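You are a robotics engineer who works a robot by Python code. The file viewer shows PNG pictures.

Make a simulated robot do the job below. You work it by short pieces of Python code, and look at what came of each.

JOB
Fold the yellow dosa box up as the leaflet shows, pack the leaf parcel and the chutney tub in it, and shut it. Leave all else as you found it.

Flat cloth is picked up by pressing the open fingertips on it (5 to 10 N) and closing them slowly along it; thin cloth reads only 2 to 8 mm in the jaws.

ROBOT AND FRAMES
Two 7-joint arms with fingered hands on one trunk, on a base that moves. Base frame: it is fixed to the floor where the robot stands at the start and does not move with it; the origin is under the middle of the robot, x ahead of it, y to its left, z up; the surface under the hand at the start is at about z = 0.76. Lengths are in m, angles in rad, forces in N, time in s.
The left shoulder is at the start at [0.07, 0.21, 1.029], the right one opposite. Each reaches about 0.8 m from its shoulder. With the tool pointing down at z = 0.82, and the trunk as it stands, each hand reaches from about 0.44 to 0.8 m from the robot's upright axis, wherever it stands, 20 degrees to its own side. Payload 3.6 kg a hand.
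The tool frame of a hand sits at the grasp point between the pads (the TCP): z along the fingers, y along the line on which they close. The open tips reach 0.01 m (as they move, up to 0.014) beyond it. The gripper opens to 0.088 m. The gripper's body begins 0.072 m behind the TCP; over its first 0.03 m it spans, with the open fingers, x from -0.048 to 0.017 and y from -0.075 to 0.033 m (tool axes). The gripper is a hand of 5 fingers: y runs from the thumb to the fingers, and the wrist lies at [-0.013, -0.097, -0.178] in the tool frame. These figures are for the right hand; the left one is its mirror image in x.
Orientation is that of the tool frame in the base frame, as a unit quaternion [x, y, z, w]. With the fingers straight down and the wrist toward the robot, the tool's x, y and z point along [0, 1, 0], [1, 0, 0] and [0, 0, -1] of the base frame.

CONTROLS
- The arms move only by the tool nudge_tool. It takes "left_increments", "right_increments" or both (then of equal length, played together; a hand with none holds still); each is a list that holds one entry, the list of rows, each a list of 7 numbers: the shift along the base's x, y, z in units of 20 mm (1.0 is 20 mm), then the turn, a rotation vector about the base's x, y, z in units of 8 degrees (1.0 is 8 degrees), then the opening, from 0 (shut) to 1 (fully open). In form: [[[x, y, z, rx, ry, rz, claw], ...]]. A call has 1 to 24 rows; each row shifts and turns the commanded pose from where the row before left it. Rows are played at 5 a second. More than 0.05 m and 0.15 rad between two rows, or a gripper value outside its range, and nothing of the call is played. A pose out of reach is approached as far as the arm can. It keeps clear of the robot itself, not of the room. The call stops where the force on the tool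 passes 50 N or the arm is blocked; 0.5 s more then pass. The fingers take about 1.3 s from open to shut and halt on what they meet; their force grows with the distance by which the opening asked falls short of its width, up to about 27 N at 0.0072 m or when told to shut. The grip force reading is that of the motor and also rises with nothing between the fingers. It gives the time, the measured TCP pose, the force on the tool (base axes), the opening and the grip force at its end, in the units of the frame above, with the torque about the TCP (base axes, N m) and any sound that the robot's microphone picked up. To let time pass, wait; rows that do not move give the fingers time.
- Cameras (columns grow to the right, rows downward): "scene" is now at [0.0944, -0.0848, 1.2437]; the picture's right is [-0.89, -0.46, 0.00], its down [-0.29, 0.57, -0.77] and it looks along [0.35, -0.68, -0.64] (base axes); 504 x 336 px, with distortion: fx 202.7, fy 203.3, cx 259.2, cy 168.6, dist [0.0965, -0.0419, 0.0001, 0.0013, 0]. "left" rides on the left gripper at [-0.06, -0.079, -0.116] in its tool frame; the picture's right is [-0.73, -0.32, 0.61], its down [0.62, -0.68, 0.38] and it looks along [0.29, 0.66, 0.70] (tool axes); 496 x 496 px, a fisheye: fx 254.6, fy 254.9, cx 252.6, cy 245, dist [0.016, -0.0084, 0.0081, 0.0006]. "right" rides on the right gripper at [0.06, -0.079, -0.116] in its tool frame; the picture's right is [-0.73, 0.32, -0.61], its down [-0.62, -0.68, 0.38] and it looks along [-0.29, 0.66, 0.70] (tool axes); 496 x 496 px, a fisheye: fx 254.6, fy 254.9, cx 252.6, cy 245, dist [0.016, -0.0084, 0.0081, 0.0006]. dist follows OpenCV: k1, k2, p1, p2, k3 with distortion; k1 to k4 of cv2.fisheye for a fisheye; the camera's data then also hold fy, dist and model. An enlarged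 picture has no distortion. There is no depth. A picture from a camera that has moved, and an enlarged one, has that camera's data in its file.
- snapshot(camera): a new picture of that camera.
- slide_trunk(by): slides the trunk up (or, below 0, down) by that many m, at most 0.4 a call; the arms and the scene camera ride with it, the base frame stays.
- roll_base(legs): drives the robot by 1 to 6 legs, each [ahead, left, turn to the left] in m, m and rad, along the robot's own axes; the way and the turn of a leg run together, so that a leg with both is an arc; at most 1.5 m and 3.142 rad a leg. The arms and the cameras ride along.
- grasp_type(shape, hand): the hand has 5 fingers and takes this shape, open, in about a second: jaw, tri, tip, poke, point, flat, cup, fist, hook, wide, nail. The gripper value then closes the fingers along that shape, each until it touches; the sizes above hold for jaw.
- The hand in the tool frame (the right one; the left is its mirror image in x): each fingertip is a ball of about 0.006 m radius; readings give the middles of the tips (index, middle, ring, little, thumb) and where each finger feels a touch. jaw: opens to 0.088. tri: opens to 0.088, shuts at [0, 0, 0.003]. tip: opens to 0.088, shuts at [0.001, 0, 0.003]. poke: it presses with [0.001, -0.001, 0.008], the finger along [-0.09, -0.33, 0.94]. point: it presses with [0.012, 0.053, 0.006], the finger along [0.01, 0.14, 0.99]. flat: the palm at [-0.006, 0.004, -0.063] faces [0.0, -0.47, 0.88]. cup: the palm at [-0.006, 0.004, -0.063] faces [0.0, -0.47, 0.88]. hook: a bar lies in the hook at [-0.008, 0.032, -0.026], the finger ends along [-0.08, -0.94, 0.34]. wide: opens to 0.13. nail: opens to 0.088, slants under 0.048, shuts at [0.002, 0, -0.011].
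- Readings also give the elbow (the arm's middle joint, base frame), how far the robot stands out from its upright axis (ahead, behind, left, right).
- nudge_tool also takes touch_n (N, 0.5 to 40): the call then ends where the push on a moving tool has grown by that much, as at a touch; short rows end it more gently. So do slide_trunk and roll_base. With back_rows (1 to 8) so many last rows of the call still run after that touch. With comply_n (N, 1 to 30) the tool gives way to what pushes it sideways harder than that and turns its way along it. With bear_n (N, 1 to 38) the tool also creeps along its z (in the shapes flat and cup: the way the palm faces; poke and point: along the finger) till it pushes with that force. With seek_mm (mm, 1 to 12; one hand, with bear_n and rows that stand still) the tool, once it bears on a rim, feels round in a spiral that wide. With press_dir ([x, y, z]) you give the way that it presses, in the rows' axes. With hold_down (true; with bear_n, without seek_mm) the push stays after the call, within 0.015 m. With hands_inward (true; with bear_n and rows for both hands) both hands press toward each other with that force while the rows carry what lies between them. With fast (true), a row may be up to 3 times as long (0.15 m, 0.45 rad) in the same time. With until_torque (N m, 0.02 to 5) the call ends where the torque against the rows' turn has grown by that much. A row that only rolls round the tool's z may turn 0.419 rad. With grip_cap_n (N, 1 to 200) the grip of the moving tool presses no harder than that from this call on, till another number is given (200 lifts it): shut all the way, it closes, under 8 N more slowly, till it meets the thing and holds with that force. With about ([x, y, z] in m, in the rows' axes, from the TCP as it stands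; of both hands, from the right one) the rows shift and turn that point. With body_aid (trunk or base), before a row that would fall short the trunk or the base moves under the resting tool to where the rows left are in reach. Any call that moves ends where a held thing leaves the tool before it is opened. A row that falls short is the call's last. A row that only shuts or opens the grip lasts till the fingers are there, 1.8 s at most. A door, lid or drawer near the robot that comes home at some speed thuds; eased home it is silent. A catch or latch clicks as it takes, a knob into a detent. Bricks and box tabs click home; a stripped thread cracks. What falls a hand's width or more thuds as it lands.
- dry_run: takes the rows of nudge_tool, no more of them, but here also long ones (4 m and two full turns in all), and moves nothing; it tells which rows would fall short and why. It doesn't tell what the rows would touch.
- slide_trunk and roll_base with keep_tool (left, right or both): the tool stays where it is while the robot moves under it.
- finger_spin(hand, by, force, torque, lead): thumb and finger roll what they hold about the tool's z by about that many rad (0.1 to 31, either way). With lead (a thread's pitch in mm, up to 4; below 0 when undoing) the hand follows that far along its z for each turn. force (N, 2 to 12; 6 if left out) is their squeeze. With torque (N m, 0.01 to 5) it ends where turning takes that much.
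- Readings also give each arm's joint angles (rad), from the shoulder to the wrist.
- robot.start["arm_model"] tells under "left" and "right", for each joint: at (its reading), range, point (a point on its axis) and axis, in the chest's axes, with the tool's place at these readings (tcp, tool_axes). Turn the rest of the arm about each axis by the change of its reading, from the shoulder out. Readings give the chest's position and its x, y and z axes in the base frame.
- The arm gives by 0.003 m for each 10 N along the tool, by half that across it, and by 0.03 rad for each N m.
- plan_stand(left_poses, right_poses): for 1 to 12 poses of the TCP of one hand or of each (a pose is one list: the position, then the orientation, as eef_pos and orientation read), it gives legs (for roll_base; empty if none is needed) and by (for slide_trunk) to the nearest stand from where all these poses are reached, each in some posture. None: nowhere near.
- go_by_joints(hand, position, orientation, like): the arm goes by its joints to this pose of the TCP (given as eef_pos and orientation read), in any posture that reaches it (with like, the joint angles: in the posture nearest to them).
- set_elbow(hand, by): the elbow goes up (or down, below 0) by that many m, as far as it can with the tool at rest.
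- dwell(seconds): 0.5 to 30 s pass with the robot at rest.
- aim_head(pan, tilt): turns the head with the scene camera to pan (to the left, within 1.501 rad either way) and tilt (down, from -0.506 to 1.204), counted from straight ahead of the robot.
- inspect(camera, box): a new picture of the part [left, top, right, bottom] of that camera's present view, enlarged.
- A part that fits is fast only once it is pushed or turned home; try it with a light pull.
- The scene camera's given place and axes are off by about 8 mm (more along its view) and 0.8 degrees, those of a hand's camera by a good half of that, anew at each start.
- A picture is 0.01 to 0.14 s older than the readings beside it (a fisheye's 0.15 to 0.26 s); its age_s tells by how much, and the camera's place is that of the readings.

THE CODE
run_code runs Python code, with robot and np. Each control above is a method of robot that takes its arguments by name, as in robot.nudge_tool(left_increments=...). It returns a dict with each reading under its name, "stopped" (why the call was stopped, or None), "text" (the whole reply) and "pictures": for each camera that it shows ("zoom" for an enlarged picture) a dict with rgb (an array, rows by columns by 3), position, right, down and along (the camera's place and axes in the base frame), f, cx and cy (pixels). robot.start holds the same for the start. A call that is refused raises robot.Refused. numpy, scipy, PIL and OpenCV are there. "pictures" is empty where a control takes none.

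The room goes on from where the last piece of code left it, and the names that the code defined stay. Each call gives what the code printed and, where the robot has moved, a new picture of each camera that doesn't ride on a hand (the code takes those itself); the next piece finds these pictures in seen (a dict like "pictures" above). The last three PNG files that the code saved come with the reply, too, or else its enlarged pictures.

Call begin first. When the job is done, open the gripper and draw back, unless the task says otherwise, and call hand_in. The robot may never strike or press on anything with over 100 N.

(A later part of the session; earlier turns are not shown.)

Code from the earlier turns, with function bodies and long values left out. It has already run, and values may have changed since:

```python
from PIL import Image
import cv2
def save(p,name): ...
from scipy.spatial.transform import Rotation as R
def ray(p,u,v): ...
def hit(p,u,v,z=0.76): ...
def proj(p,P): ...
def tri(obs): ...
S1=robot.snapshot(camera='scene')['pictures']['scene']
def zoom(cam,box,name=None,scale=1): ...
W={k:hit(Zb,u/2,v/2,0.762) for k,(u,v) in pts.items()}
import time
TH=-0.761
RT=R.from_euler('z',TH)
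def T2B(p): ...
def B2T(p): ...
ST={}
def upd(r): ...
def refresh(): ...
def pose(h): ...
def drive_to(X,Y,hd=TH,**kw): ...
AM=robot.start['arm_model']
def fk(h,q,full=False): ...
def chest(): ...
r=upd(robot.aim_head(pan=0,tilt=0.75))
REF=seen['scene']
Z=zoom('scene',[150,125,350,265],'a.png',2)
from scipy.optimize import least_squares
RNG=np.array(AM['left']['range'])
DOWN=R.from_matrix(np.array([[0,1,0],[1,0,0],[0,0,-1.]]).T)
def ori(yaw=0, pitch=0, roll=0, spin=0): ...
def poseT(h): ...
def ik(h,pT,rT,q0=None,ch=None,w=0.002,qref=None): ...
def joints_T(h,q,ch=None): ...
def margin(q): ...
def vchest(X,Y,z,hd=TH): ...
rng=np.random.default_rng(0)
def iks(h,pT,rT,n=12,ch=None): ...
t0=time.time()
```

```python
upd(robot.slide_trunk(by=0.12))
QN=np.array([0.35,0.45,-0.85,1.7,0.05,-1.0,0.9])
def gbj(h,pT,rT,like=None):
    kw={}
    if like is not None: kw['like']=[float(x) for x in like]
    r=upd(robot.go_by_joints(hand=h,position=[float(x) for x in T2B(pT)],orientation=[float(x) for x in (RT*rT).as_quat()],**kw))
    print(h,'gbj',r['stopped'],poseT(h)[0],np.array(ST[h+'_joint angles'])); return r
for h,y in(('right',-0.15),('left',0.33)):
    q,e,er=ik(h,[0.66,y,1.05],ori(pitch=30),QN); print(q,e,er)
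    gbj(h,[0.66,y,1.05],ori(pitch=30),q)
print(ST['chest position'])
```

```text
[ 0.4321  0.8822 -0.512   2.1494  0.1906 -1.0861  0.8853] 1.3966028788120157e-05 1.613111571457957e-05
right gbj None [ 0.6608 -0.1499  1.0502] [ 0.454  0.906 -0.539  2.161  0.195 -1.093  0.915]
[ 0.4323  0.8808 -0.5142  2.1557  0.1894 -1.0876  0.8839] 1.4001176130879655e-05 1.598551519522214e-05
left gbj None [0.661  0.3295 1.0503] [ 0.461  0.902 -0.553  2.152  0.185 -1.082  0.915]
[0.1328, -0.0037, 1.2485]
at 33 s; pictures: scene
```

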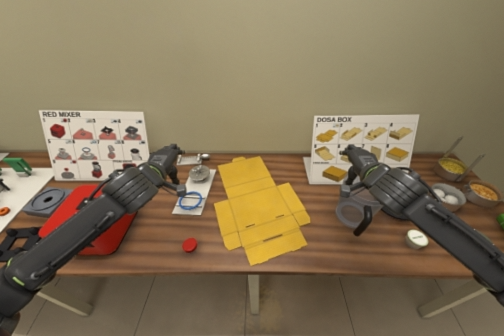

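```python
from scipy.spatial.transform import Slerp
GR={'left':1.0,'right':1.0}
def interp(p0,r0,p1,r1,n):
    rv=(r1*r0.inv()).as_rotvec()
    return [(p0+(p1-p0)*k/n,R.from_rotvec(rv*k/n)*r0) for k in range(1,n+1)]
def rows_from(h,path,grips=None,start=None):
    p,r=start if start is not None else poseT(h); rows=[]
    for i,(p1,r1) in enumerate(path):
        d=T2B(np.array(p1)-p)/0.02; rv=T2B((r1*r.inv()).as_rotvec())/np.radians(8)
        g=GR[h] if grips is None else grips[i]
        rows.append([float(x) for x in d]+[float(x) for x in rv]+[float(g)]); p,r=np.array(p1),r1
    return rows
def rep(r=None):
    s=''
    for h in('left','right'):
        p,rr=poseT(h); s+=f"{h[0].upper()} p{np.round(p,4)} F{np.round(B2T(ST[h+'_force']),1)} w{ST[h+'_grip_width']} g{ST[h+'_grip_force']} m{margin(np.array(ST[h+'_joint angles'])):.2f} | "
    print(s,'t',ST['time_s'],'stop:',ST['stopped'])
    if r is not None:
        for l in r['text'].split('\n'):
            k=l.split(':')[0]
            if not any(k.endswith(x) for x in('time_s','eef_pos','orientation','_force','_torque','grip_width','_shape','fingertips','joint angles','elbow','(down, up)','heading','stands out','chest position','chest axes','pan, tilt')): print('   >',l)
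def play(paths,grips=None,quiet=False,**kw):
    # paths: {hand:[(p,R),...]}
    n=len(next(iter(paths.values()))); rows={h:rows_from(h,paths[h],None if not grips or h not in grips else grips[h]) for h in paths}
    for i in range(0,n,24):
        r=upd(robot.nudge_tool(**{h+'_increments':[rows[h][i:i+24]] for h in rows},**kw))
        for h in rows: GR[h]=rows[h][i:i+24][-1][6]
        if r['stopped']: break
    if not quiet: rep(r)
    return r
def mv(left=None,right=None,step=0.02,astep=0.1,gl=None,gr=None,n=None,hold=0,**kw):
    tg={}
    for h,t in(('left',left),('right',right)):
        if t is None: continue
        p0,r0=poseT(h)
        if isinstance(t,tuple) and len(t)==2: p1,r1=t
        else: p1,r1=t,r0
        tg[h]=(p0,r0,p0 if p1 is None else np.array(p1,float),r0 if r1 is None else r1)
    if n is None: n=max(1,max(int(np.ceil(max(np.linalg.norm(a[2]-a[0])/step,(a[3]*a[1].inv()).magnitude()/astep))) for a in tg.values()))
    if gl is not None: GR['left']=gl
    if gr is not None: GR['right']=gr
    paths={h:interp(*a,n) for h,a in tg.items()}
    for h in paths: paths[h]+= [paths[h][-1]]*hold
    return play(paths,**kw)
def grip(h,g,n=3,**kw):
    GR[h]=g; r=upd(robot.nudge_tool(**{h+'_increments':[[[0,0,0,0,0,0,float(g)]]*n]},**kw)); return r
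def shape(h,s):
    GR[h]=1.0; return upd(robot.grasp_type(shape=s,hand=h))
def tips(h):
    p,r=poseT(h); return p+r.apply(np.array(ST[h+'_fingertips']))
def snap(cam,name=None,scale=1):
    p=robot.snapshot(camera=cam)['pictures'][cam]
    if name:
        im=Image.fromarray(p['rgb'])
        if scale!=1: im=im.resize((int(im.width*scale),int(im.height*scale)),Image.LANCZOS)
        im.save(name)
    return p
def zoomat(cam,PT,half=0.1,name=None,scale=2,asp=None):
    p=snap(cam); P=T2B(PT); uv=proj(p,P)[0]; d=np.linalg.norm(P-p['position']); hw=p['f']*half/d
    H,Wd=p['rgb'].shape[:2]; hh=hw*H/Wd
    b=[max(0,uv[0]-hw),max(0,uv[1]-hh),min(Wd,uv[0]+hw),min(H,uv[1]+hh)]
    return zoom(cam,b,name,scale)
mv(right=([0.62,0.02,1.03],ori(pitch=30,yaw=40)),step=0.03)
ims=[];ims2=[]
for s,g in[('nail',1),('nail',0.5),('nail',0.25),('nail',0),('poke',1),('point',1),('flat',1),('hook',1),('tip',0),('tri',0),('jaw',0)]:
    if s!=ST['right_shape']: shape('right',s)
    if g!=1: grip('right',g,2)
    print(s,g,ST['right_grip_width'],(np.array(ST['right_fingertips'])*1000).round().tolist())
    ims.append(cv2.resize(zoomat('scene',poseT('right')[0],0.1)['rgb'],(378,252)))
ims.append(ims[0]*0)
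Image.fromarray(np.vstack([np.hstack(ims[i:i+3]) for i in range(0,12,3)])).save('a.png')
```

```text
L p[0.6611 0.33   1.0499] F[0.1 0.9 0.9] w0.0877 g0.0 m0.33 | R p[0.6199 0.0192 1.0292] F[ 0.1 -0.8  0.2] w0.088 g0.0 m0.41 |  t 36.0 stop: None
   > right joints allow a turn about the tool's z of: [0.873, -3.84]
nail 1 0.0858 [[0.0, 48.0, 2.0], [-8.0, -3.0, -36.0], [-21.0, -5.0, -42.0], [-31.0, -7.0, -44.0], [-0.0, -49.0, 1.0]]
nail 0.5 0.044 [[1.0, 29.0, -11.0], [-7.0, -3.0, -40.0], [-21.0, -5.0, -46.0], [-31.0, -8.0, -52.0], [0.0, -28.0, -11.0]]
nail 0.25 0.02 [[2.0, 14.0, -11.0], [-8.0, -3.0, -40.0], [-21.0, -6.0, -46.0], [-31.0, -8.0, -52.0], [2.0, -16.0, -12.0]]
nail 0 0.0002 [[4.0, 2.0, -12.0], [-6.0, -4.0, -42.0], [-20.0, -6.0, -48.0], [-31.0, -7.0, -53.0], [2.0, -5.0, -12.0]]
poke 1 0.0002 [[1.0, 6.0, 4.0], [-8.0, -2.0, -35.0], [-21.0, -6.0, -41.0], [-32.0, -7.0, -46.0], [11.0, 3.0, -32.0]]
point 1 0.0002 [[12.0, 54.0, -1.0], [-8.0, -7.0, -43.0], [-21.0, -9.0, -48.0], [-31.0, -9.0, -50.0], [16.0, 28.0, -22.0]]
flat 1 0.0807 [[9.0, 78.0, -19.0], [-9.0, 82.0, -10.0], [-26.0, 75.0, -13.0], [-47.0, 55.0, -22.0], [35.0, 47.0, -40.0]]
hook 1 0.0399 [[7.0, 29.0, -13.0], [-9.0, 34.0, -8.0], [-25.0, 30.0, -12.0], [-40.0, 21.0, -24.0], [40.0, 42.0, -36.0]]
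tip 0 0.0 [[2.0, -0.0, 2.0], [-8.0, -3.0, -42.0], [-21.0, -6.0, -47.0], [-30.0, -7.0, -53.0], [-2.0, -6.0, 2.0]]
tri 0 0.0011 [[7.0, 21.0, 3.0], [-7.0, 3.0, 4.0], [-21.0, -6.0, -46.0], [-31.0, -7.0, -52.0], [2.0, -4.0, 3.0]]
jaw 0 0.0 [[6.0, 2.0, 4.0], [-8.0, 1.0, 3.0], [-23.0, 3.0, 1.0], [-36.0, 4.0, -10.0], [1.0, 1.0, -0.0]]
at 63 s; pictures: scene, a.png
```

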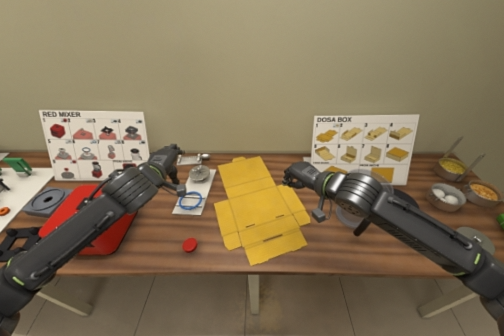

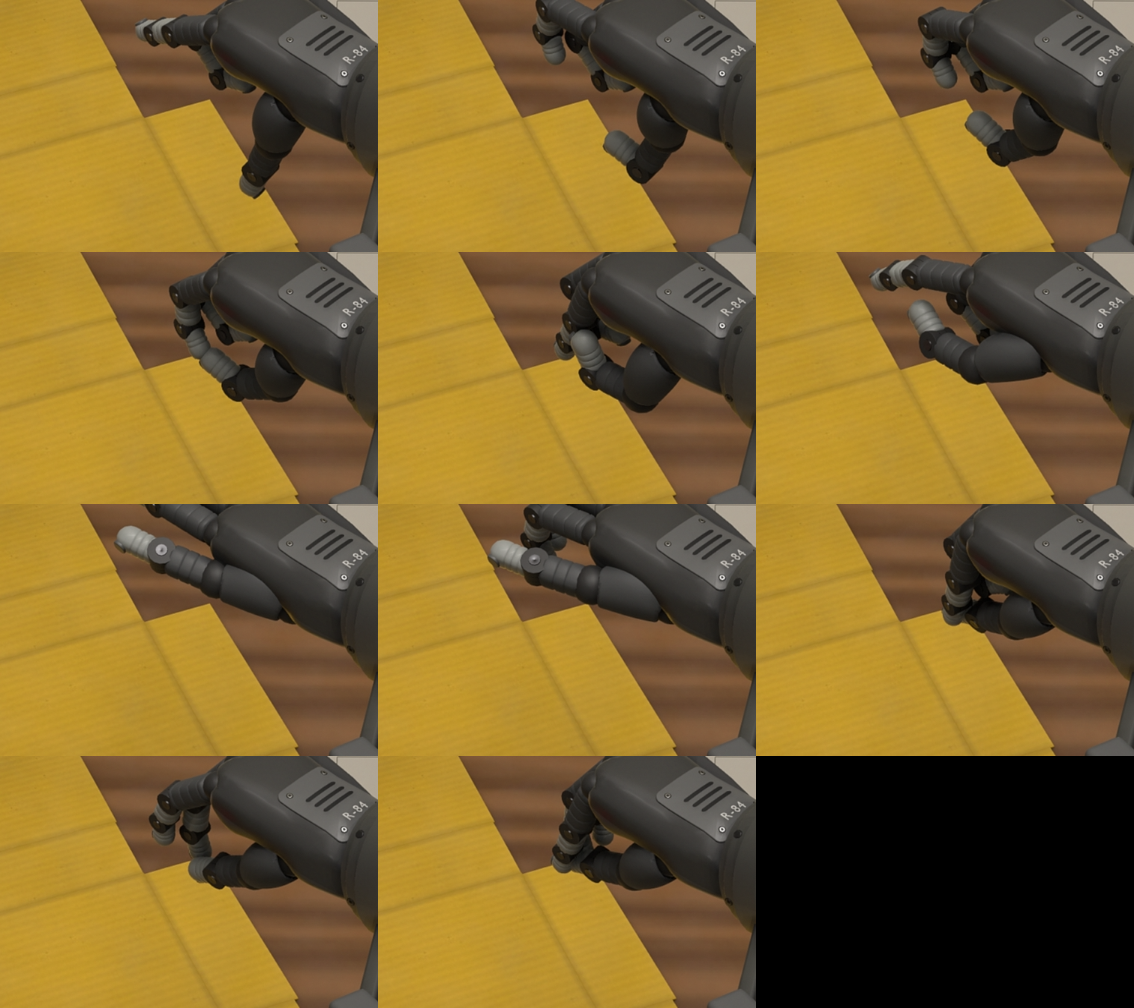

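```python
shape('right','poke'); shape('left','poke')
drive_to(0.07,0.05)
def tipl(h,i=0): return np.array(ST[h+'_fingertips'][i])
def at(h,P,r,i=0,loc=None): return (np.array(P,float)-r.apply(tipl(h,i) if loc is None else loc),r)
print(tipl('left'),tipl('right'))
rR=ori(pitch=20,yaw=30)
mv(right=at('right',[0.56,-0.13,0.80],rR),step=0.03)
def touch(h,d,dist,f=2,step=0.003,**kw):
    p,r=poseT(h); d=np.array(d,float); d/=np.linalg.norm(d)
    return mv(**{h:p+d*dist},step=step,touch_n=f,**kw)
touch('right',[0,0,-1],0.05,2); print(tips('right')[0]); r=refresh(); rep(r); print(r['text'])
```

```text
base [0.0684 0.0502] -0.76 None
[-0.002   0.001   0.0029] [ 0.0017 -0.0005  0.0037]
L p[0.6333 0.2899 1.0499] F[-0.3 -0.3  0.8] w0.0 g0.1 m0.33 | R p[ 0.5585 -0.1327  0.8025] F[-1.   0.4 -0.4] w0.0 g0.0 m0.78 |  t 70.8 stop: None
   > right joints allow a turn about the tool's z of: [1.571, -0.349]
L p[0.6335 0.2898 1.0498] F[ 0.3 -0.1 -1.3] w0.0 g0.2 m0.33 | R p[ 0.5605 -0.1336  0.7684] F[ 0.1 -0.8  0.3] w0.0 g0.1 m0.91 |  t 74.3 stop: stopped in row 15 (right hand): the force on the tool changed by as much as was asked; the commanded pose now lies on the row's line, as far along as the tool got
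   > right joints allow a turn about the tool's z of: [1.222, -4.887]
   > stopped in row 15 (right hand): the force on the tool changed by as much as was asked; the commanded pose now lies on the row's line, as far along as the tool got
[ 0.5603 -0.1317  0.7648]
L p[0.6333 0.29   1.0498] F[ 0.6 -0.4 -0.2] w0.0 g0.0 m0.33 | R p[ 0.5603 -0.1336  0.7685] F[ 0.7 -0.3 -0.9] w0.0 g0.1 m0.91 |  t 74.8 stop: None
   > left_mean force: [-0.02, 0.17, -0.24]
   > right_mean force: [0.39, -0.03, 0.45]
time_s: 74.8
left_eef_pos: [0.6586, -0.2268, 1.0498]
left_orientation: [0.888, 0.381, 0.104, 0.237]
left_force: [0.1, -0.7, -0.2]
left_mean force: [-0.02, 0.17, -0.24]
left_torque: [0.04, -0.02, 0.02]
left_grip_width: 0.0
left_grip_force: 0.0
left_shape: poke
left_fingertips: [[-0.002, 0.001, 0.0029], [0.0069, -0.0032, -0.0396], [0.0212, -0.0062, -0.0457], [0.0303, -0.008, -0.0519], [-0.0051, -0.0021, -0.0339]]
left_joint angles: [0.461, 0.902, -0.553, 2.149, 0.188, -1.08, 0.915]
left_elbow: [0.5189, 0.1832, 1.0786]
right_eef_pos: [0.3136, -0.4832, 0.7685]
right_orientation: [0.774, 0.608, 0.11, 0.137]
right_force: [0.3, -0.7, -0.9]
right_mean force: [0.39, -0.03, 0.45]
right_torque: [0.01, 0.0, -0.04]
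right_grip_width: 0.0
right_grip_force: 0.1
right_shape: poke
right_fingertips: [[0.0017, -0.0005, 0.0037], [-0.0071, -0.0023, -0.0391], [-0.0211, -0.0059, -0.0462], [-0.0317, -0.0081, -0.0513], [0.0056, -0.0033, -0.0338]]
right_joint angles: [0.208, 0.784, -0.833, 1.6, 0.34, -0.229, 0.426]
right_elbow: [-0.0971, -0.4033, 1.0256]
trunk travel left (down, up): [-0.784, 0.156]
robot x, y, heading: [0.0841, -0.0108, -0.76]
stands out: [0.587, 0.267, 0.52, 0.49]
chest position: [0.0865, -0.0118, 1.2483]
chest axes: [[0.7263, -0.6873, -0.0021], [0.6873, 0.7263, -0.0001], [0.0016, -0.0014, 1.0]]
head pan, tilt: [0.002, 0.75]
at 75 s; pictures: scene
```

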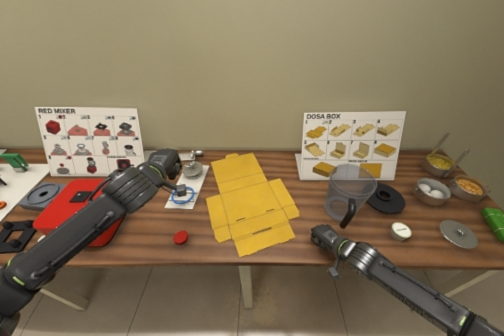

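```python
p=snap('right','a.png',2)
zoomat('right',[0.66,-0.08,0.76],0.07,'b.png',2)
mv(right=poseT('right')[0]+[0,0,0.03])
```

```text
L p[0.6331 0.2899 1.0499] F[ 0.7 -0.  -0.2] w0.0 g0.2 m0.33 | R p[ 0.5606 -0.1327  0.7967] F[ 0.4 -0.2  0.3] w0.0 g0.0 m0.80 |  t 75.6 stop: None
   > right joints allow a turn about the tool's z of: [1.396, -0.349]
at 76 s; pictures: scene, a.png, b.png
```

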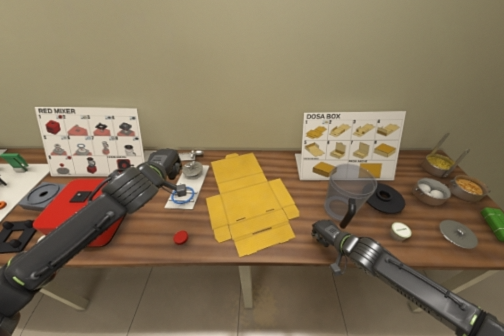

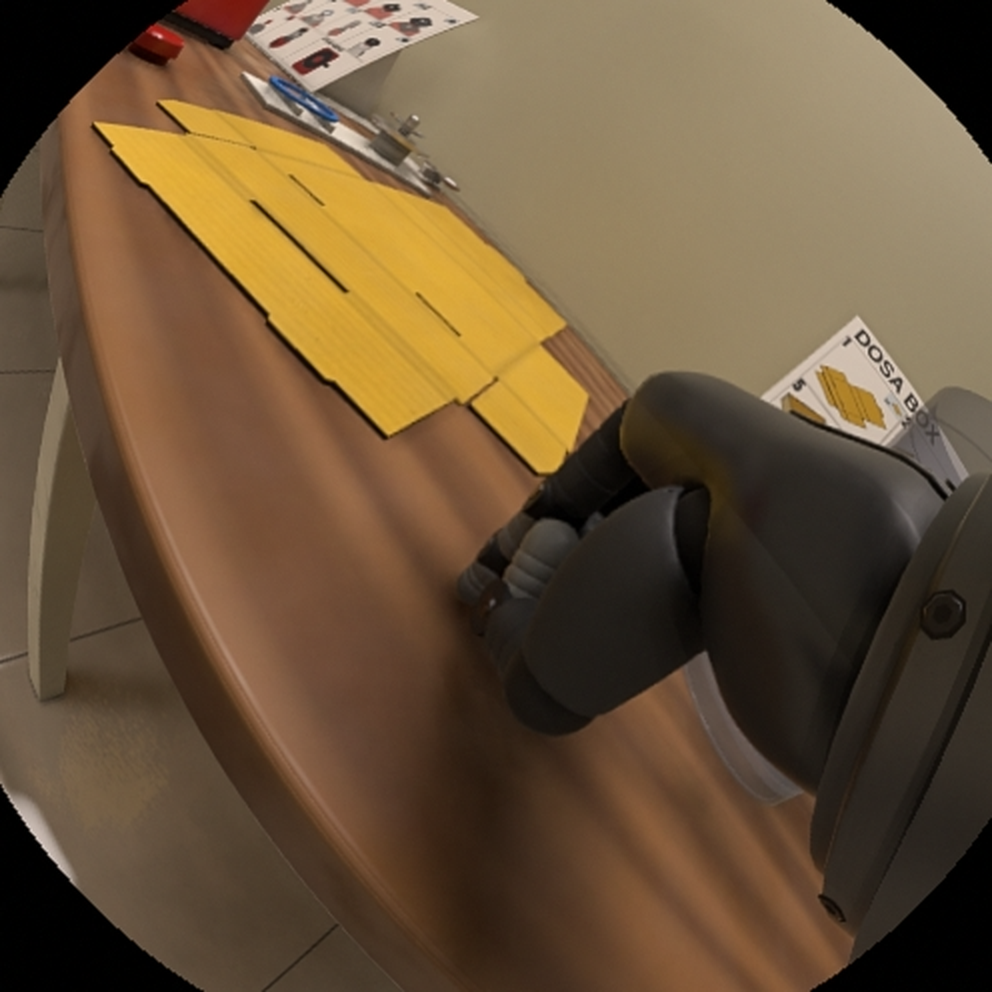

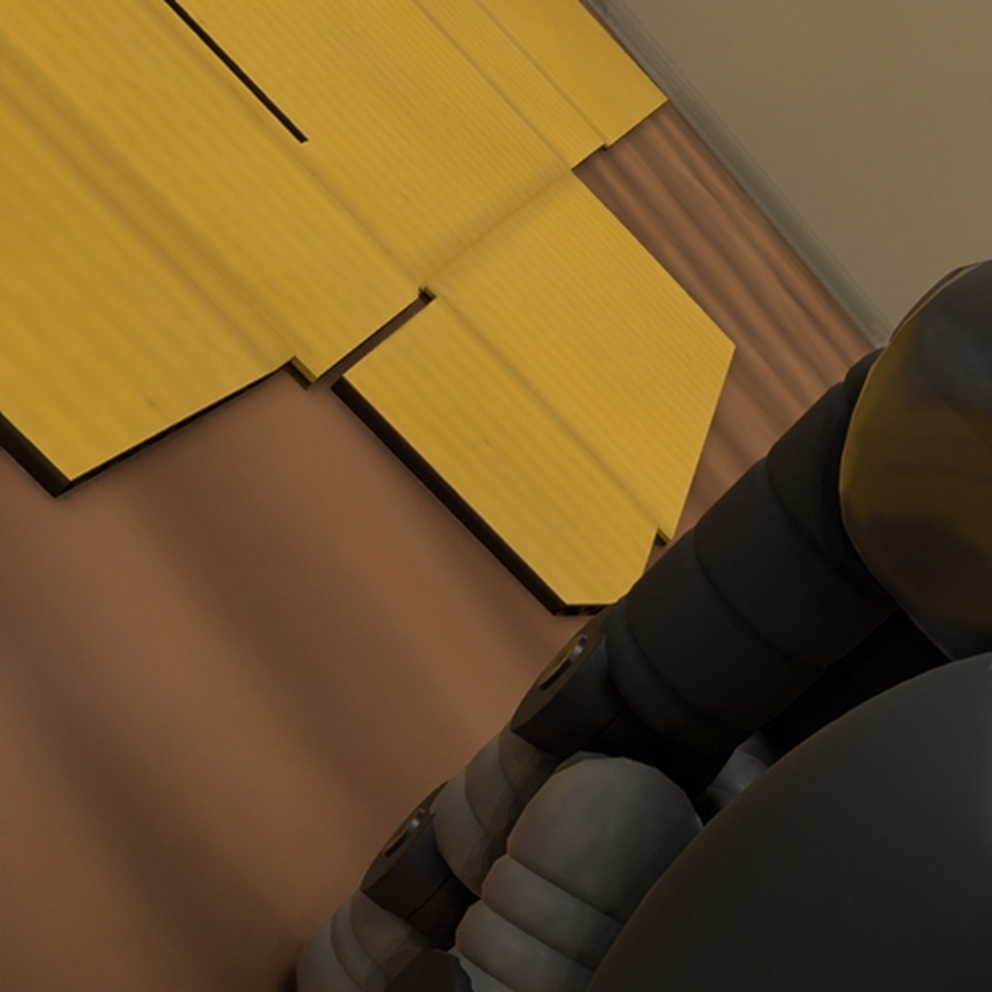

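```python
ZT=0.759
BC=np.array([0.755,0.096,0.0]); BA=0.360
def BX(x,y,z): return BC+R.from_euler('z',BA).apply([x,y,0])+[0,0,ZT+z]
def Bori(yaw=0,**k): return ori(yaw=yaw+np.degrees(BA),**k)
mv(left=at('left',BX(0,0.085,0.10),Bori(-35,pitch=12)),right=at('right',BX(0,-0.085,0.10),Bori(25,pitch=12)),step=0.025)
mv(left=at('left',BX(0,0.085,0.02),Bori(-35,pitch=12)),right=at('right',BX(0,-0.085,0.02),Bori(25,pitch=12)),step=0.02)
touch('left',[0,0,-1],0.02,2,step=0.002); print(tips('left')[0])
touch('right',[0,0,-1],0.02,2,step=0.002); print(tips('right')[0])
print(B2T(ST['left_elbow']),B2T(ST['right_elbow']))
```

```text
L p[0.7251 0.177  0.8601] F[ 0.5 -0.4  0.6] w0.0 g0.1 m0.66 | R p[0.7774 0.0095 0.8588] F[-0.6 -0.3 -0.3] w0.0 g0.0 m0.20 |  t 79.4 stop: None
   > right hand out of reach, approached as far as the arm can: row 12 (row 12: the arm is stretched; short by 0.015 m and 0.017 rad)
   > left joints allow a turn about the tool's z of: [1.222, -1.745]
   > right joints allow a turn about the tool's z of: [0.0, 0.0]
L p[0.7227 0.1765 0.8383] F[-0.  -0.1 -0.3] w0.0 g0.2 m0.72 | R p[0.7747 0.0097 0.8566] F[-0.8  0.5 -0.2] w0.0 g0.1 m0.24 |  t 80.3 stop: None
   > right hand out of reach, approached as far as the arm can: row 1 (row 1: the arm is stretched; short by 0.016 m and 0.0 rad)
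   > left joints allow a turn about the tool's z of: [0.349, -1.571]
   > right joints allow a turn about the tool's z of: [0.0, 0.0]
L p[0.7245 0.1776 0.8218] F[-0.6  0.   0.2] w0.0 g0.0 m0.77 | R p[0.7747 0.0096 0.8565] F[-0.2 -0.3  0.6] w0.0 g0.2 m0.24 |  t 83.0 stop: None
   > left joints allow a turn about the tool's z of: [0.349, -1.571]
[0.7255 0.1753 0.8192]
L p[0.7244 0.1778 0.8219] F[-0.1  0.2 -0.9] w0.0 g0.1 m0.77 | R p[0.7734 0.0078 0.8475] F[ 0.5  0.5 -0.3] w0.0 g0.1 m0.16 |  t 86.4 stop: None
   > right hand out of reach, approached as far as the arm can: row 7 (row 7: the arm is stretched; short by 0.003 m and 0.0 rad)
   > right joints allow a turn about the tool's z of: [0.175, 0.0]
[0.7724 0.0092 0.8438]
[0.3433 0.356  1.0383] [ 0.4175 -0.1276  1.1227]
at 86 s; pictures: scene
```

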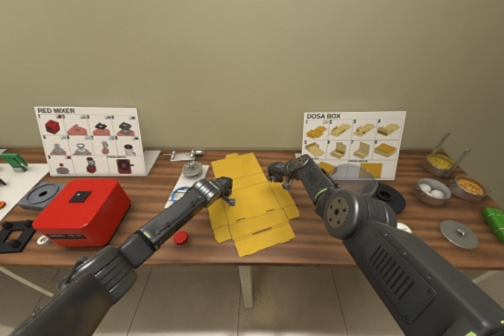

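```python
drive_to(0.12,0.05,keep_tool='both'); rep()
r=upd(robot.slide_trunk(by=-0.07,keep_tool='both')); rep(r)
print(np.array(ST['left_joint angles']),np.array(ST['right_joint angles']),B2T(ST['left_elbow']),B2T(ST['right_elbow']),ST['chest position'])
mv(left=at('left',BX(0,0.085,0.025),Bori(-35,pitch=12)),right=at('right',BX(0,-0.085,0.025),Bori(25,pitch=12)),step=0.015)
print(np.array(ST['left_joint angles']),np.array(ST['right_joint angles']),B2T(ST['left_elbow']),B2T(ST['right_elbow']))
```

```text
base [0.0716 0.0514] -0.757 None
L p[0.7243 0.1787 0.8224] F[-0.1  0.2  0.6] w0.0 g0.0 m0.76 | R p[0.7727 0.0081 0.846 ] F[0.7 0.3 0.7] w0.0 g0.0 m-0.02 |  t 87.7 stop: None
L p[0.7242 0.1786 0.8227] F[-1.2  0.2  0.2] w0.0 g0.0 m0.76 | R p[0.7737 0.0081 0.8461] F[ 0.3 -0.7 -0.6] w0.0 g0.1 m0.01 |  t 88.7 stop: None
   > right hand out of reach, approached as far as the arm can: row 1
[ 0.7    0.389 -0.908  1.176  0.382 -0.656  0.513] [ 1.127 -0.115  0.447  0.044  0.419 -0.642 -1.285] [0.3404 0.355  1.0332] [ 0.4301 -0.1343  1.138 ] [0.0906, -0.0156, 1.2451]
L p[0.7241 0.1802 0.8144] F[ 0.9  0.3 -0.1] w0.0 g0.1 m0.77 | R p[0.7735 0.0096 0.843 ] F[ 0.2  0.4 -0.1] w0.0 g0.1 m0.22 |  t 89.5 stop: None
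   > right hand out of reach, approached as far as the arm can: row 1 (row 1: the arm is stretched; short by 0.008 m and 0.0 rad)
   > left joints allow a turn about the tool's z of: [0.349, -1.571]
   > right joints allow a turn about the tool's z of: [0.349, 0.0]
[ 0.695  0.384 -0.908  1.157  0.379 -0.639  0.511] [ 1.002 -0.18   0.466  0.325  0.326 -0.775 -1.213] [0.3418 0.3555 1.0282] [ 0.4124 -0.1191  1.1061]
at 90 s; pictures: scene
```

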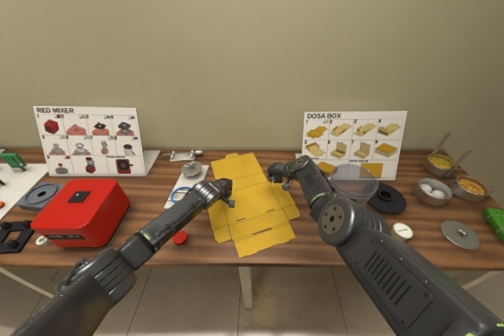

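```python
mv(left=poseT('left')[0]+[-0.08,0,0.12],right=poseT('right')[0]+[-0.12,0,0.10],step=0.02)
r=upd(robot.slide_trunk(by=-0.08)); drive_to(0.12,0.05); rep()
print(np.array(ST['left_joint angles']),np.array(ST['right_joint angles']),B2T(ST['left_elbow']),B2T(ST['right_elbow']),ST['chest position'])
for h,y,yw in(('left',0.085,-35),('right',-0.085,25)):
    print(ik(h,*at(h,BX(0,y,0.009),Bori(yw,pitch=12))))
```

```text
L p[0.645  0.1786 0.9359] F[-0.2  0.1  0. ] w0.0 g0.1 m0.32 | R p[0.6514 0.0086 0.9448] F[-0.1  0.4  0.5] w0.0 g0.0 m0.11 |  t 91.7 stop: None
   > left joints allow a turn about the tool's z of: [2.618, -0.524]
   > right joints allow a turn about the tool's z of: [0.524, -1.571]
base [0.1194 0.0488] -0.76 None
L p[0.693  0.176  0.8558] F[ 0.1 -0.1 -0.3] w0.0 g0.0 m0.33 | R p[0.6992 0.0049 0.8639] F[ 0.3 -0.6  0. ] w0.0 g0.0 m0.12 |  t 94.9 stop: None
[ 0.62   0.623 -0.824  1.84   0.38  -1.086  0.665] [ 0.459  0.047 -0.246  1.637  0.553 -1.292 -0.454] [0.3606 0.4193 0.9688] [ 0.35   -0.1667  0.9048] [0.1231, -0.0487, 1.1669]
(array([ 0.5945,  0.5122, -0.8762,  1.5054,  0.3054, -0.8173,  0.6196]), np.float64(1.1314494148895197e-05), np.float64(1.2591890420440726e-05))
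(array([ 0.7286, -0.0452, -0.2102,  0.8391,  0.6941, -0.8944, -0.8226]), np.float64(5.4182520384343124e-05), np.float64(7.643852815933955e-05))
at 95 s; pictures: scene
```

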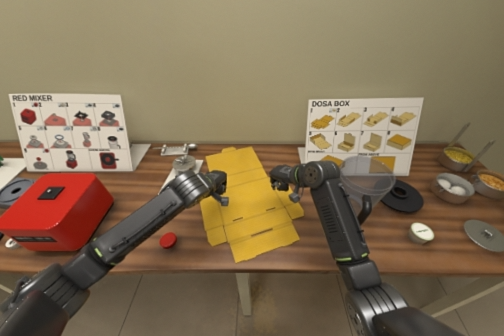

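```python
X,e=tri([(seen['scene'],368,177),(S1,217,207)]); print('jug rim',B2T(X),e)
mv(left=at('left',BX(0,0.085,0.02),Bori(-35,pitch=12)),right=at('right',BX(0,-0.085,0.02),Bori(20,pitch=12)),step=0.015)
touch('left',[0,0,-1],0.02,2,step=0.002); print(tips('left')[0])
touch('right',[0,0,-1],0.02,2,step=0.002); print(tips('right')[0])
print(B2T(ST['left_elbow']),B2T(ST['right_elbow']))
```

```text
jug rim [ 0.7073 -0.2736  0.9447] [0.01207354006477668, 0.01207354006477691]
L p[0.7235 0.1783 0.7802] F[-0.9 -0.5  0.2] w0.0 g0.0 m0.57 | R p[0.7878 0.0152 0.7825] F[ 0.9  0.3 -0.3] w0.0 g0.0 m0.53 |  t 97.1 stop: None
   > left joints allow a turn about the tool's z of: [1.92, -1.222]
   > right joints allow a turn about the tool's z of: [1.571, -0.524]
L p[0.7235 0.1778 0.7715] F[0.4 0.6 0.7] w0.0 g0.0 m0.59 | R p[0.788  0.0156 0.7824] F[-0.7  0.9  0. ] w0.0 g0.2 m0.53 |  t 99.2 stop: stopped in row 8 (left hand): the force on the tool changed by as much as was asked; the commanded pose now lies on the row's line, as far along as the tool got
   > left joints allow a turn about the tool's z of: [1.92, -1.222]
   > stopped in row 8 (left hand): the force on the tool changed by as much as was asked; the commanded pose now lies on the row's line, as far along as the tool got
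[0.7238 0.1758 0.769 ]
L p[0.7232 0.1778 0.7716] F[ 0.2 -0.2 -0.4] w0.0 g0.0 m0.59 | R p[0.7862 0.0149 0.7722] F[0.1 0.5 0.6] w0.0 g0.1 m0.52 |  t 101.5 stop: stopped in row 9 (right hand): the force on the tool changed by as much as was asked; the commanded pose now lies on the row's line, as far along as the tool got
   > right_touch: [[0.005, 0.0036, 0.0091], -, -, -, -]
   > right joints allow a turn about the tool's z of: [1.571, -0.524]
   > stopped in row 9 (right hand): the force on the tool changed by as much as was asked; the commanded pose now lies on the row's line, as far along as the tool got
[0.7853 0.0164 0.7685]
[0.3566 0.3925 0.9456] [ 0.4175 -0.179   0.959 ]
at 101 s; pictures: scene
```

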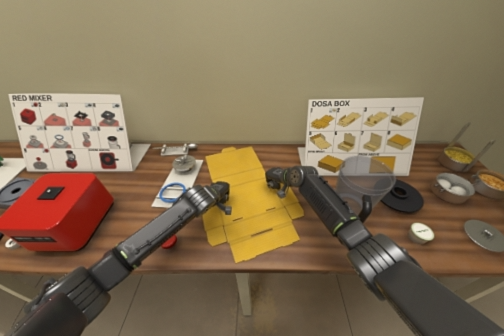

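```python
r=mv(left=poseT('left')[0]+[0,0,-0.0017],right=poseT('right')[0]+[0,0,-0.0017],n=2,hold=3)
print(tips('left')[0],tips('right')[0])
```

```text
L p[0.7237 0.1781 0.7715] F[-1.   0.4  3.6] w0.0 g0.1 m0.59 | R p[0.7863 0.0155 0.7713] F[0.4 0.5 2. ] w0.0 g0.0 m0.51 |  t 103.0 stop: None
   > left_mean force: [0.47, 0.15, 3.62]
   > left_touch: [[-0.0041, 0.0029, 0.0088], -, -, -, -]
   > right_mean force: [0.25, -0.64, 2.14]
   > right_touch: [[0.004, 0.0017, 0.0082], -, -, -, -]
   > left joints allow a turn about the tool's z of: [1.92, -1.222]
   > right joints allow a turn about the tool's z of: [1.396, -0.524]
[0.7241 0.1767 0.7686] [0.7856 0.0172 0.7698]
at 103 s; pictures: scene
```

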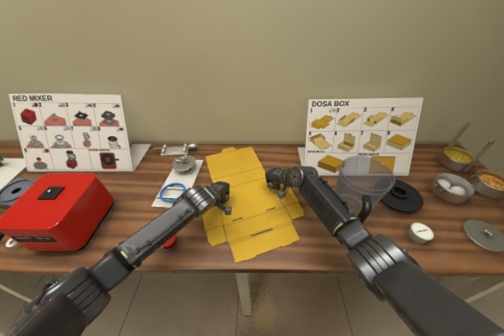

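```python
mv(left=poseT('left')[0]+[0,0,-0.0007],right=poseT('right')[0]+[0,0,-0.0015],n=1,hold=2)
def drag(c1,a1,n=16,hands=('left','right'),rot_tool=True,**kw):
    global BC,BA
    paths={}
    for h in hands:
        p,r=poseT(h); paths[h]=[]
        for k in range(1,n+1):
            s=k/n; Rz=R.from_euler('z',(a1-BA)*s); c=BC+(np.array([c1[0],c1[1],0])-BC)*s
            paths[h].append((c+Rz.apply(p-BC),Rz*r if rot_tool else r))
    r=play(paths,**kw); BC=np.array([c1[0],c1[1],0.]); BA=a1; return r
drag((0.66,0.055),0.0,n=20)
```

```text
L p[0.7235 0.1781 0.7715] F[-1.1  0.7  4.2] w0.0 g0.0 m0.59 | R p[0.7868 0.0155 0.7712] F[ 1.4 -1.3  3. ] w0.0 g0.0 m0.51 |  t 103.8 stop: None
   > left_mean force: [-0.78, 0.41, 3.81]
   > left_touch: [[-0.0039, 0.0027, 0.009], -, -, -, -]
   > right_mean force: [0.29, -0.81, 3.77]
   > right_touch: [[0.0038, 0.0021, 0.0082], -, -, -, -]
   > left joints allow a turn about the tool's z of: [1.92, -1.222]
   > right joints allow a turn about the tool's z of: [1.396, -0.524]
L p[0.6591 0.1439 0.7712] F[1.3 0.3 2.7] w0.0 g0.1 m0.72 | R p[ 0.6625 -0.0326  0.7699] F[1.3 1.7 5.2] w0.0 g0.1 m0.46 |  t 108.2 stop: None
   > left_touch: [[-0.0042, 0.0038, 0.009], -, -, -, -]
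   > right_touch: [[0.0045, 0.0045, 0.0084], -, -, -, -]
   > left joints allow a turn about the tool's z of: [2.967, -1.222]
   > right joints allow a turn about the tool's z of: [0.698, -3.316]
at 108 s; pictures: scene
```

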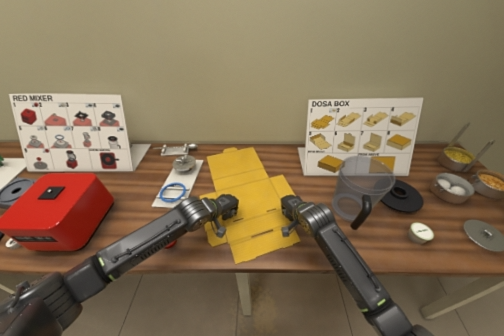

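```python
mv(left=poseT('left')[0]+[-0.03,0.10,0.10],right=poseT('right')[0]+[-0.05,-0.07,0.10],step=0.02,quiet=True)
upd(robot.aim_head(pan=0,tilt=0.85))
Z=zoomat('scene',[0.74,0.08,0.76],0.33,'a.png',2)
```

```text
at 111 s; pictures: scene, a.png
```

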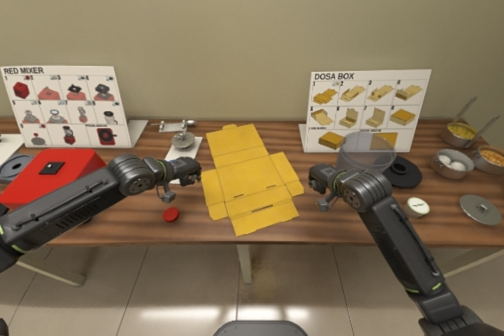

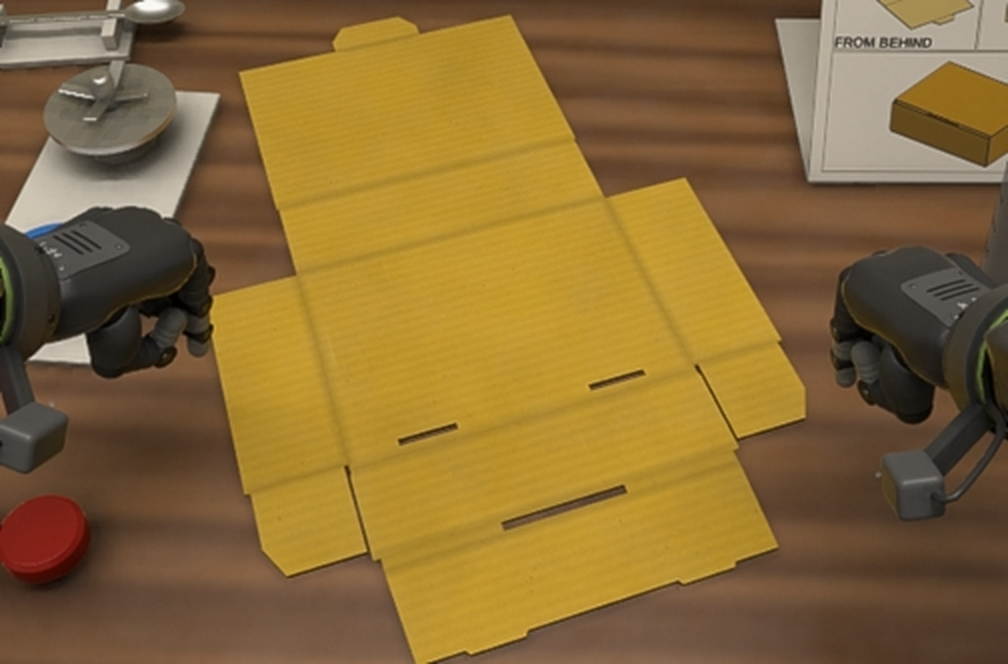

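```python
pts=dict(flapL=(416,663),flapR=(778,547),lidL=(239,72),lidR=(512,15),flBL=(297,274),flBR=(607,197),flFL=(346,465),flFR=(697,364),sRb=(685,178),sLf=(245,493),sRf=(781,341),earL=(288,575),earLi=(367,552),earR=(805,418),earRi=(739,437),earLc=(262,549),earRc=(804,389),earLr=(250,493),earRr=(778,343),bwL=(277,209),bwR=(576,139),fwL=(373,559),fwR=(739,448),spL=(381,559),spR=(733,450),slot1=(502,524),slot1b=(504,531),slot2=(624,485),slot2b=(627,491),s1a=(398,440),s1a2=(400,445),s1b=(456,424),s2a=(588,385),s2b=(643,370),s2b2=(645,375),tgL=(335,51),tgR=(419,35),tgL2=(342,28),tgR2=(400,17),tgL3=(333,42),tgR3=(415,25),tb1=(470,654),tb2=(526,637),tb3=(682,584),tb4=(735,567))
W={k:B2T(hit(Z,u/2,v/2,0.7625)) for k,(u,v) in pts.items()}
c=(W['flBL']+W['flBR']+W['flFL']+W['flFR'])/4
ex=(W['lidL']+W['lidR']-W['flapL']-W['flapR']); ex/=np.linalg.norm(ex); ey=np.cross([0,0,1],ex)
print(c,np.arctan2(ex[1],ex[0]))
print({k:(round(float((v-c)@ex*1000),1),round(float((v-c)@ey*1000),1)) for k,v in W.items()})
BC=c*[1,1,0]; BA=np.arctan2(ex[1],ex[0])
```

```text
[0.7484 0.0888 0.7625] 0.3334044427071728
{'flapL': (-211.6, 105.9), 'flapR': (-212.4, -105.1), 'lidL': (306.8, 115.0), 'lidR': (307.3, -114.2), 'flBL': (79.2, 112.6), 'flBR': (79.8, -113.0), 'flFL': (-80.0, 114.2), 'flFR': (-79.0, -113.8), 'sRb': (79.6, -174.0), 'sLf': (-79.6, 174.3), 'sRf': (-79.6, -172.8), 'earL': (-139.5, 160.3), 'earLi': (-140.0, 115.5), 'earR': (-138.6, -159.9), 'earRi': (-138.0, -115.7), 'earLc': (-118.9, 171.2), 'earRc': (-118.7, -169.4), 'earLr': (-80.5, 171.5), 'earRr': (-80.5, -170.2), 'bwL': (145.0, 114.2), 'bwR': (145.1, -112.8), 'fwL': (-145.3, 113.3), 'fwR': (-145.2, -112.3), 'spL': (-146.8, 109.1), 'spR': (-145.3, -108.3), 'slot1': (-147.8, 38.2), 'slot1b': (-152.4, 38.4), 'slot2': (-146.6, -37.4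), 'slot2b': (-150.9, -37.6), 's1a': (-72.9, 80.6), 's1a2': (-76.8, 80.3), 's1b': (-73.2, 44.1), 's2a': (-71.9, -42.4), 's2b': (-72.3, -79.5), 's2b2': (-76.3, -79.2), 'tgL': (308.2, 36.8), 'tgR': (306.4, -33.3), 'tgL2': (336.2, 24.8), 'tgR2': (335.2, -24.5), 'tgL3': (320.3, 35.8), 'tgR3': (320.5, -33.6), 'tb1': (-216.1, 77.5), 'tb2': (-216.8, 46.5), 'tb3': (-215.6, -44.8), 'tb4': (-215.8, -76.9)}
at 111 s; pictures: none, as the robot has not moved
```

```python
tl=at('left',BX(0.098,0.127,0.007),ori(-20,pitch=18)); tr=at('right',BX(0.098,-0.127,0.007),ori(12,pitch=18))
for h,t in(('left',tl),('right',tr)): 
    q,e,er=ik(h,*t); print(t[0],q,e,er,joints_T(h,q)[[3,5]])
```

```text
[0.7992 0.2432 0.7683] [ 0.7865  0.5292 -0.974   1.0772  0.8084 -0.4145  0.1432] 4.1920403853118765e-05 3.7434505229398805e-05 [[0.3972 0.3958 0.9823]
 [0.6652 0.3054 0.9075]]
[ 0.882  -0.0013  0.7686] [ 1.0395 -0.1425 -0.4767  0.1987  0.2337 -0.2594  0.1447] 0.017734048536162693 0.012322300130120655 [[ 0.4636 -0.1018  1.0368]
 [ 0.7233 -0.0473  0.9135]]
at 111 s; pictures: none, as the robot has not moved
```

```python
mv(left=poseT('left')[0]+[0,-0.02,0.03],right=poseT('right')[0]+[0,0.07,0.03],step=0.02,quiet=True)
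drive_to(0.17,0.05); upd(robot.slide_trunk(by=-0.03))
for h,t in(('left',tl),('right',tr)): 
    q,e,er=ik(h,*t); print(t[0],q,e,er,joints_T(h,q)[[3,5]])
up=np.array([0,0,1.])
mv(left=(tl[0]+0.04*up,tl[1]),right=(tr[0]+0.04*up,tr[1]),step=0.02)
mv(left=(tl[0]+0.008*up,tl[1]),right=(tr[0]+0.008*up,tr[1]),step=0.01)
print(tips('left')[0],tips('right')[0])
Z=zoomat('scene',[0.80,0.1,0.76],0.25,'a.png',2)
```

```text
base [0.1719 0.0493] -0.762 None
[0.7992 0.2432 0.7683] [ 0.6442  0.6812 -0.873   1.4587  0.5949 -0.5726  0.3761] 1.682262886232476e-05 2.8486649078525507e-05 [[0.4067 0.4371 0.9456]
 [0.6652 0.3054 0.9075]]
[ 0.882  -0.0013  0.7686] [ 0.777   0.0497 -0.6221  0.912   0.1322 -0.6457  0.3969] 7.294340002156722e-05 1.9373211184944846e-05 [[ 0.4723 -0.1576  0.935 ]
 [ 0.7407 -0.0441  0.9078]]
L p[0.7963 0.2434 0.805 ] F[-0.3  0.7  0.1] w0.0 g0.0 m0.74 | R p[ 0.8825 -0.0028  0.81  ] F[ 0.2 -0.1 -0.1] w0.0 g0.1 m0.50 |  t 118.6 stop: None
   > left joints allow a turn about the tool's z of: [0.349, -1.047]
   > right joints allow a turn about the tool's z of: [1.222, -1.047]
L p[0.8018 0.2438 0.778 ] F[-0.4  0.2  0.5] w0.0 g0.1 m0.82 | R p[ 0.8845 -0.0013  0.7738] F[ 0.8 -0.6  0.4] w0.0 g0.0 m0.47 |  t 120.0 stop: None
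   > left joints allow a turn about the tool's z of: [0.349, -1.571]
   > right joints allow a turn about the tool's z of: [1.047, -0.524]
[0.802  0.2415 0.7757] [0.8854 0.001  0.7725]
at 120 s; pictures: scene, a.png
```

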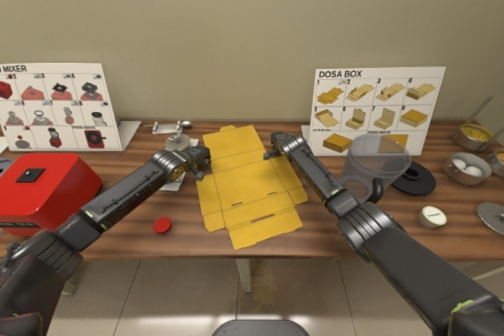

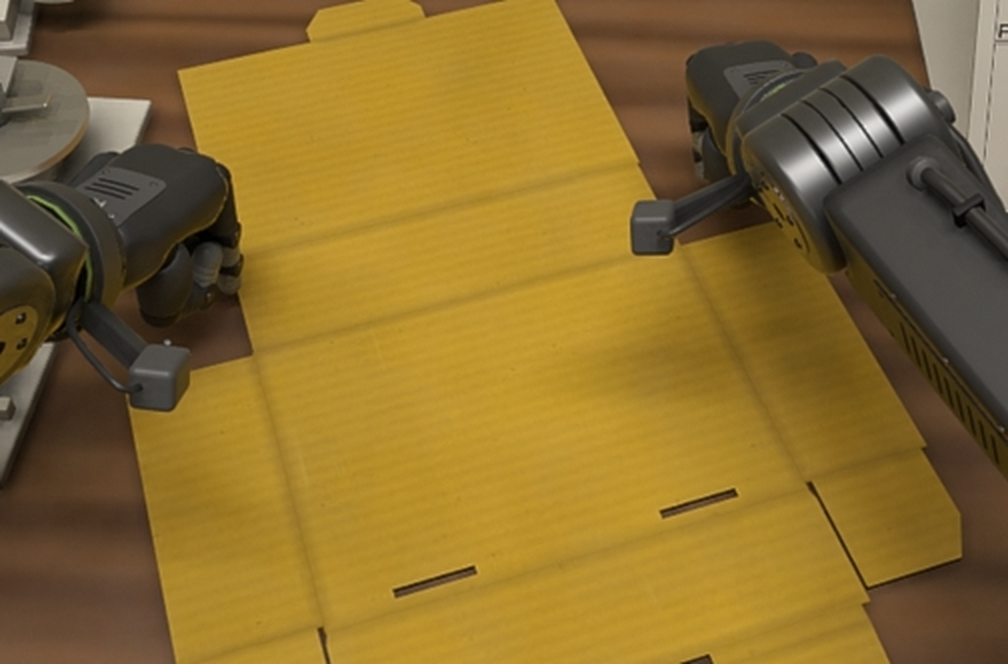

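```python
for h in('left','right'):
    touch(h,[0,0,-1],0.014,1.5,step=0.002,quiet=True); print(h,tips(h)[0],ST['stopped'])
```

```text
left [0.8013 0.241  0.7686] stopped in row 7 (left hand): the force on the tool changed by as much as was asked; the commanded pose now lies on the row's line, as far along as the tool got
right [0.8876 0.0007 0.7651] stopped in row 7 (right hand): the force on the tool changed by as much as was asked; the commanded pose now lies on the row's line, as far along as the tool got
at 124 s; pictures: scene
```

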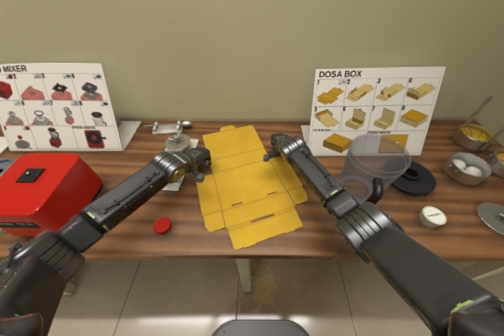

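```python
def mark(p,PT,name,scale=2,lines=None):
    im=cv2.resize(p['rgb'],None,fx=scale,fy=scale,interpolation=cv2.INTER_CUBIC)
    if len(PT):
        for u,v in proj(p,T2B(PT)): 
            if abs(u)<5000 and abs(v)<5000: cv2.circle(im,(int((u+.5)*scale),int((v+.5)*scale)),4,(255,0,0),1)
    for L in lines or []:
        L=np.array(L); Q=np.vstack([np.linspace(a,b,8) for a,b in zip(L[:-1],L[1:])])
        ok=((T2B(Q)-p['position'])@p['along']>0.005).all()
        if ok: cv2.polylines(im,[np.int32((proj(p,T2B(Q))+.5)*scale*16)],False,(0,0,255),1,cv2.LINE_AA,4)
    Image.fromarray(im).save(name)
ZL=zoomat('left',tips('left')[0],0.07); mark(ZL,[tips('left')[0],BX(0.08,0.113,0.0035),BX(0.145,0.113,0.0035)],'a.png')
ZR=zoomat('right',tips('right')[0],0.07); mark(ZR,[tips('right')[0],BX(0.08,-0.113,0.0035),BX(0.145,-0.113,0.0035)],'b.png')
Z=zoomat('scene',tips('left')[0],0.08); mark(Z,[tips('left')[0],BX(0.08,0.113,0.0035),BX(0.145,0.113,0.0035)],'c.png')
```

```text
at 124 s; pictures: a.png, b.png, c.png
```

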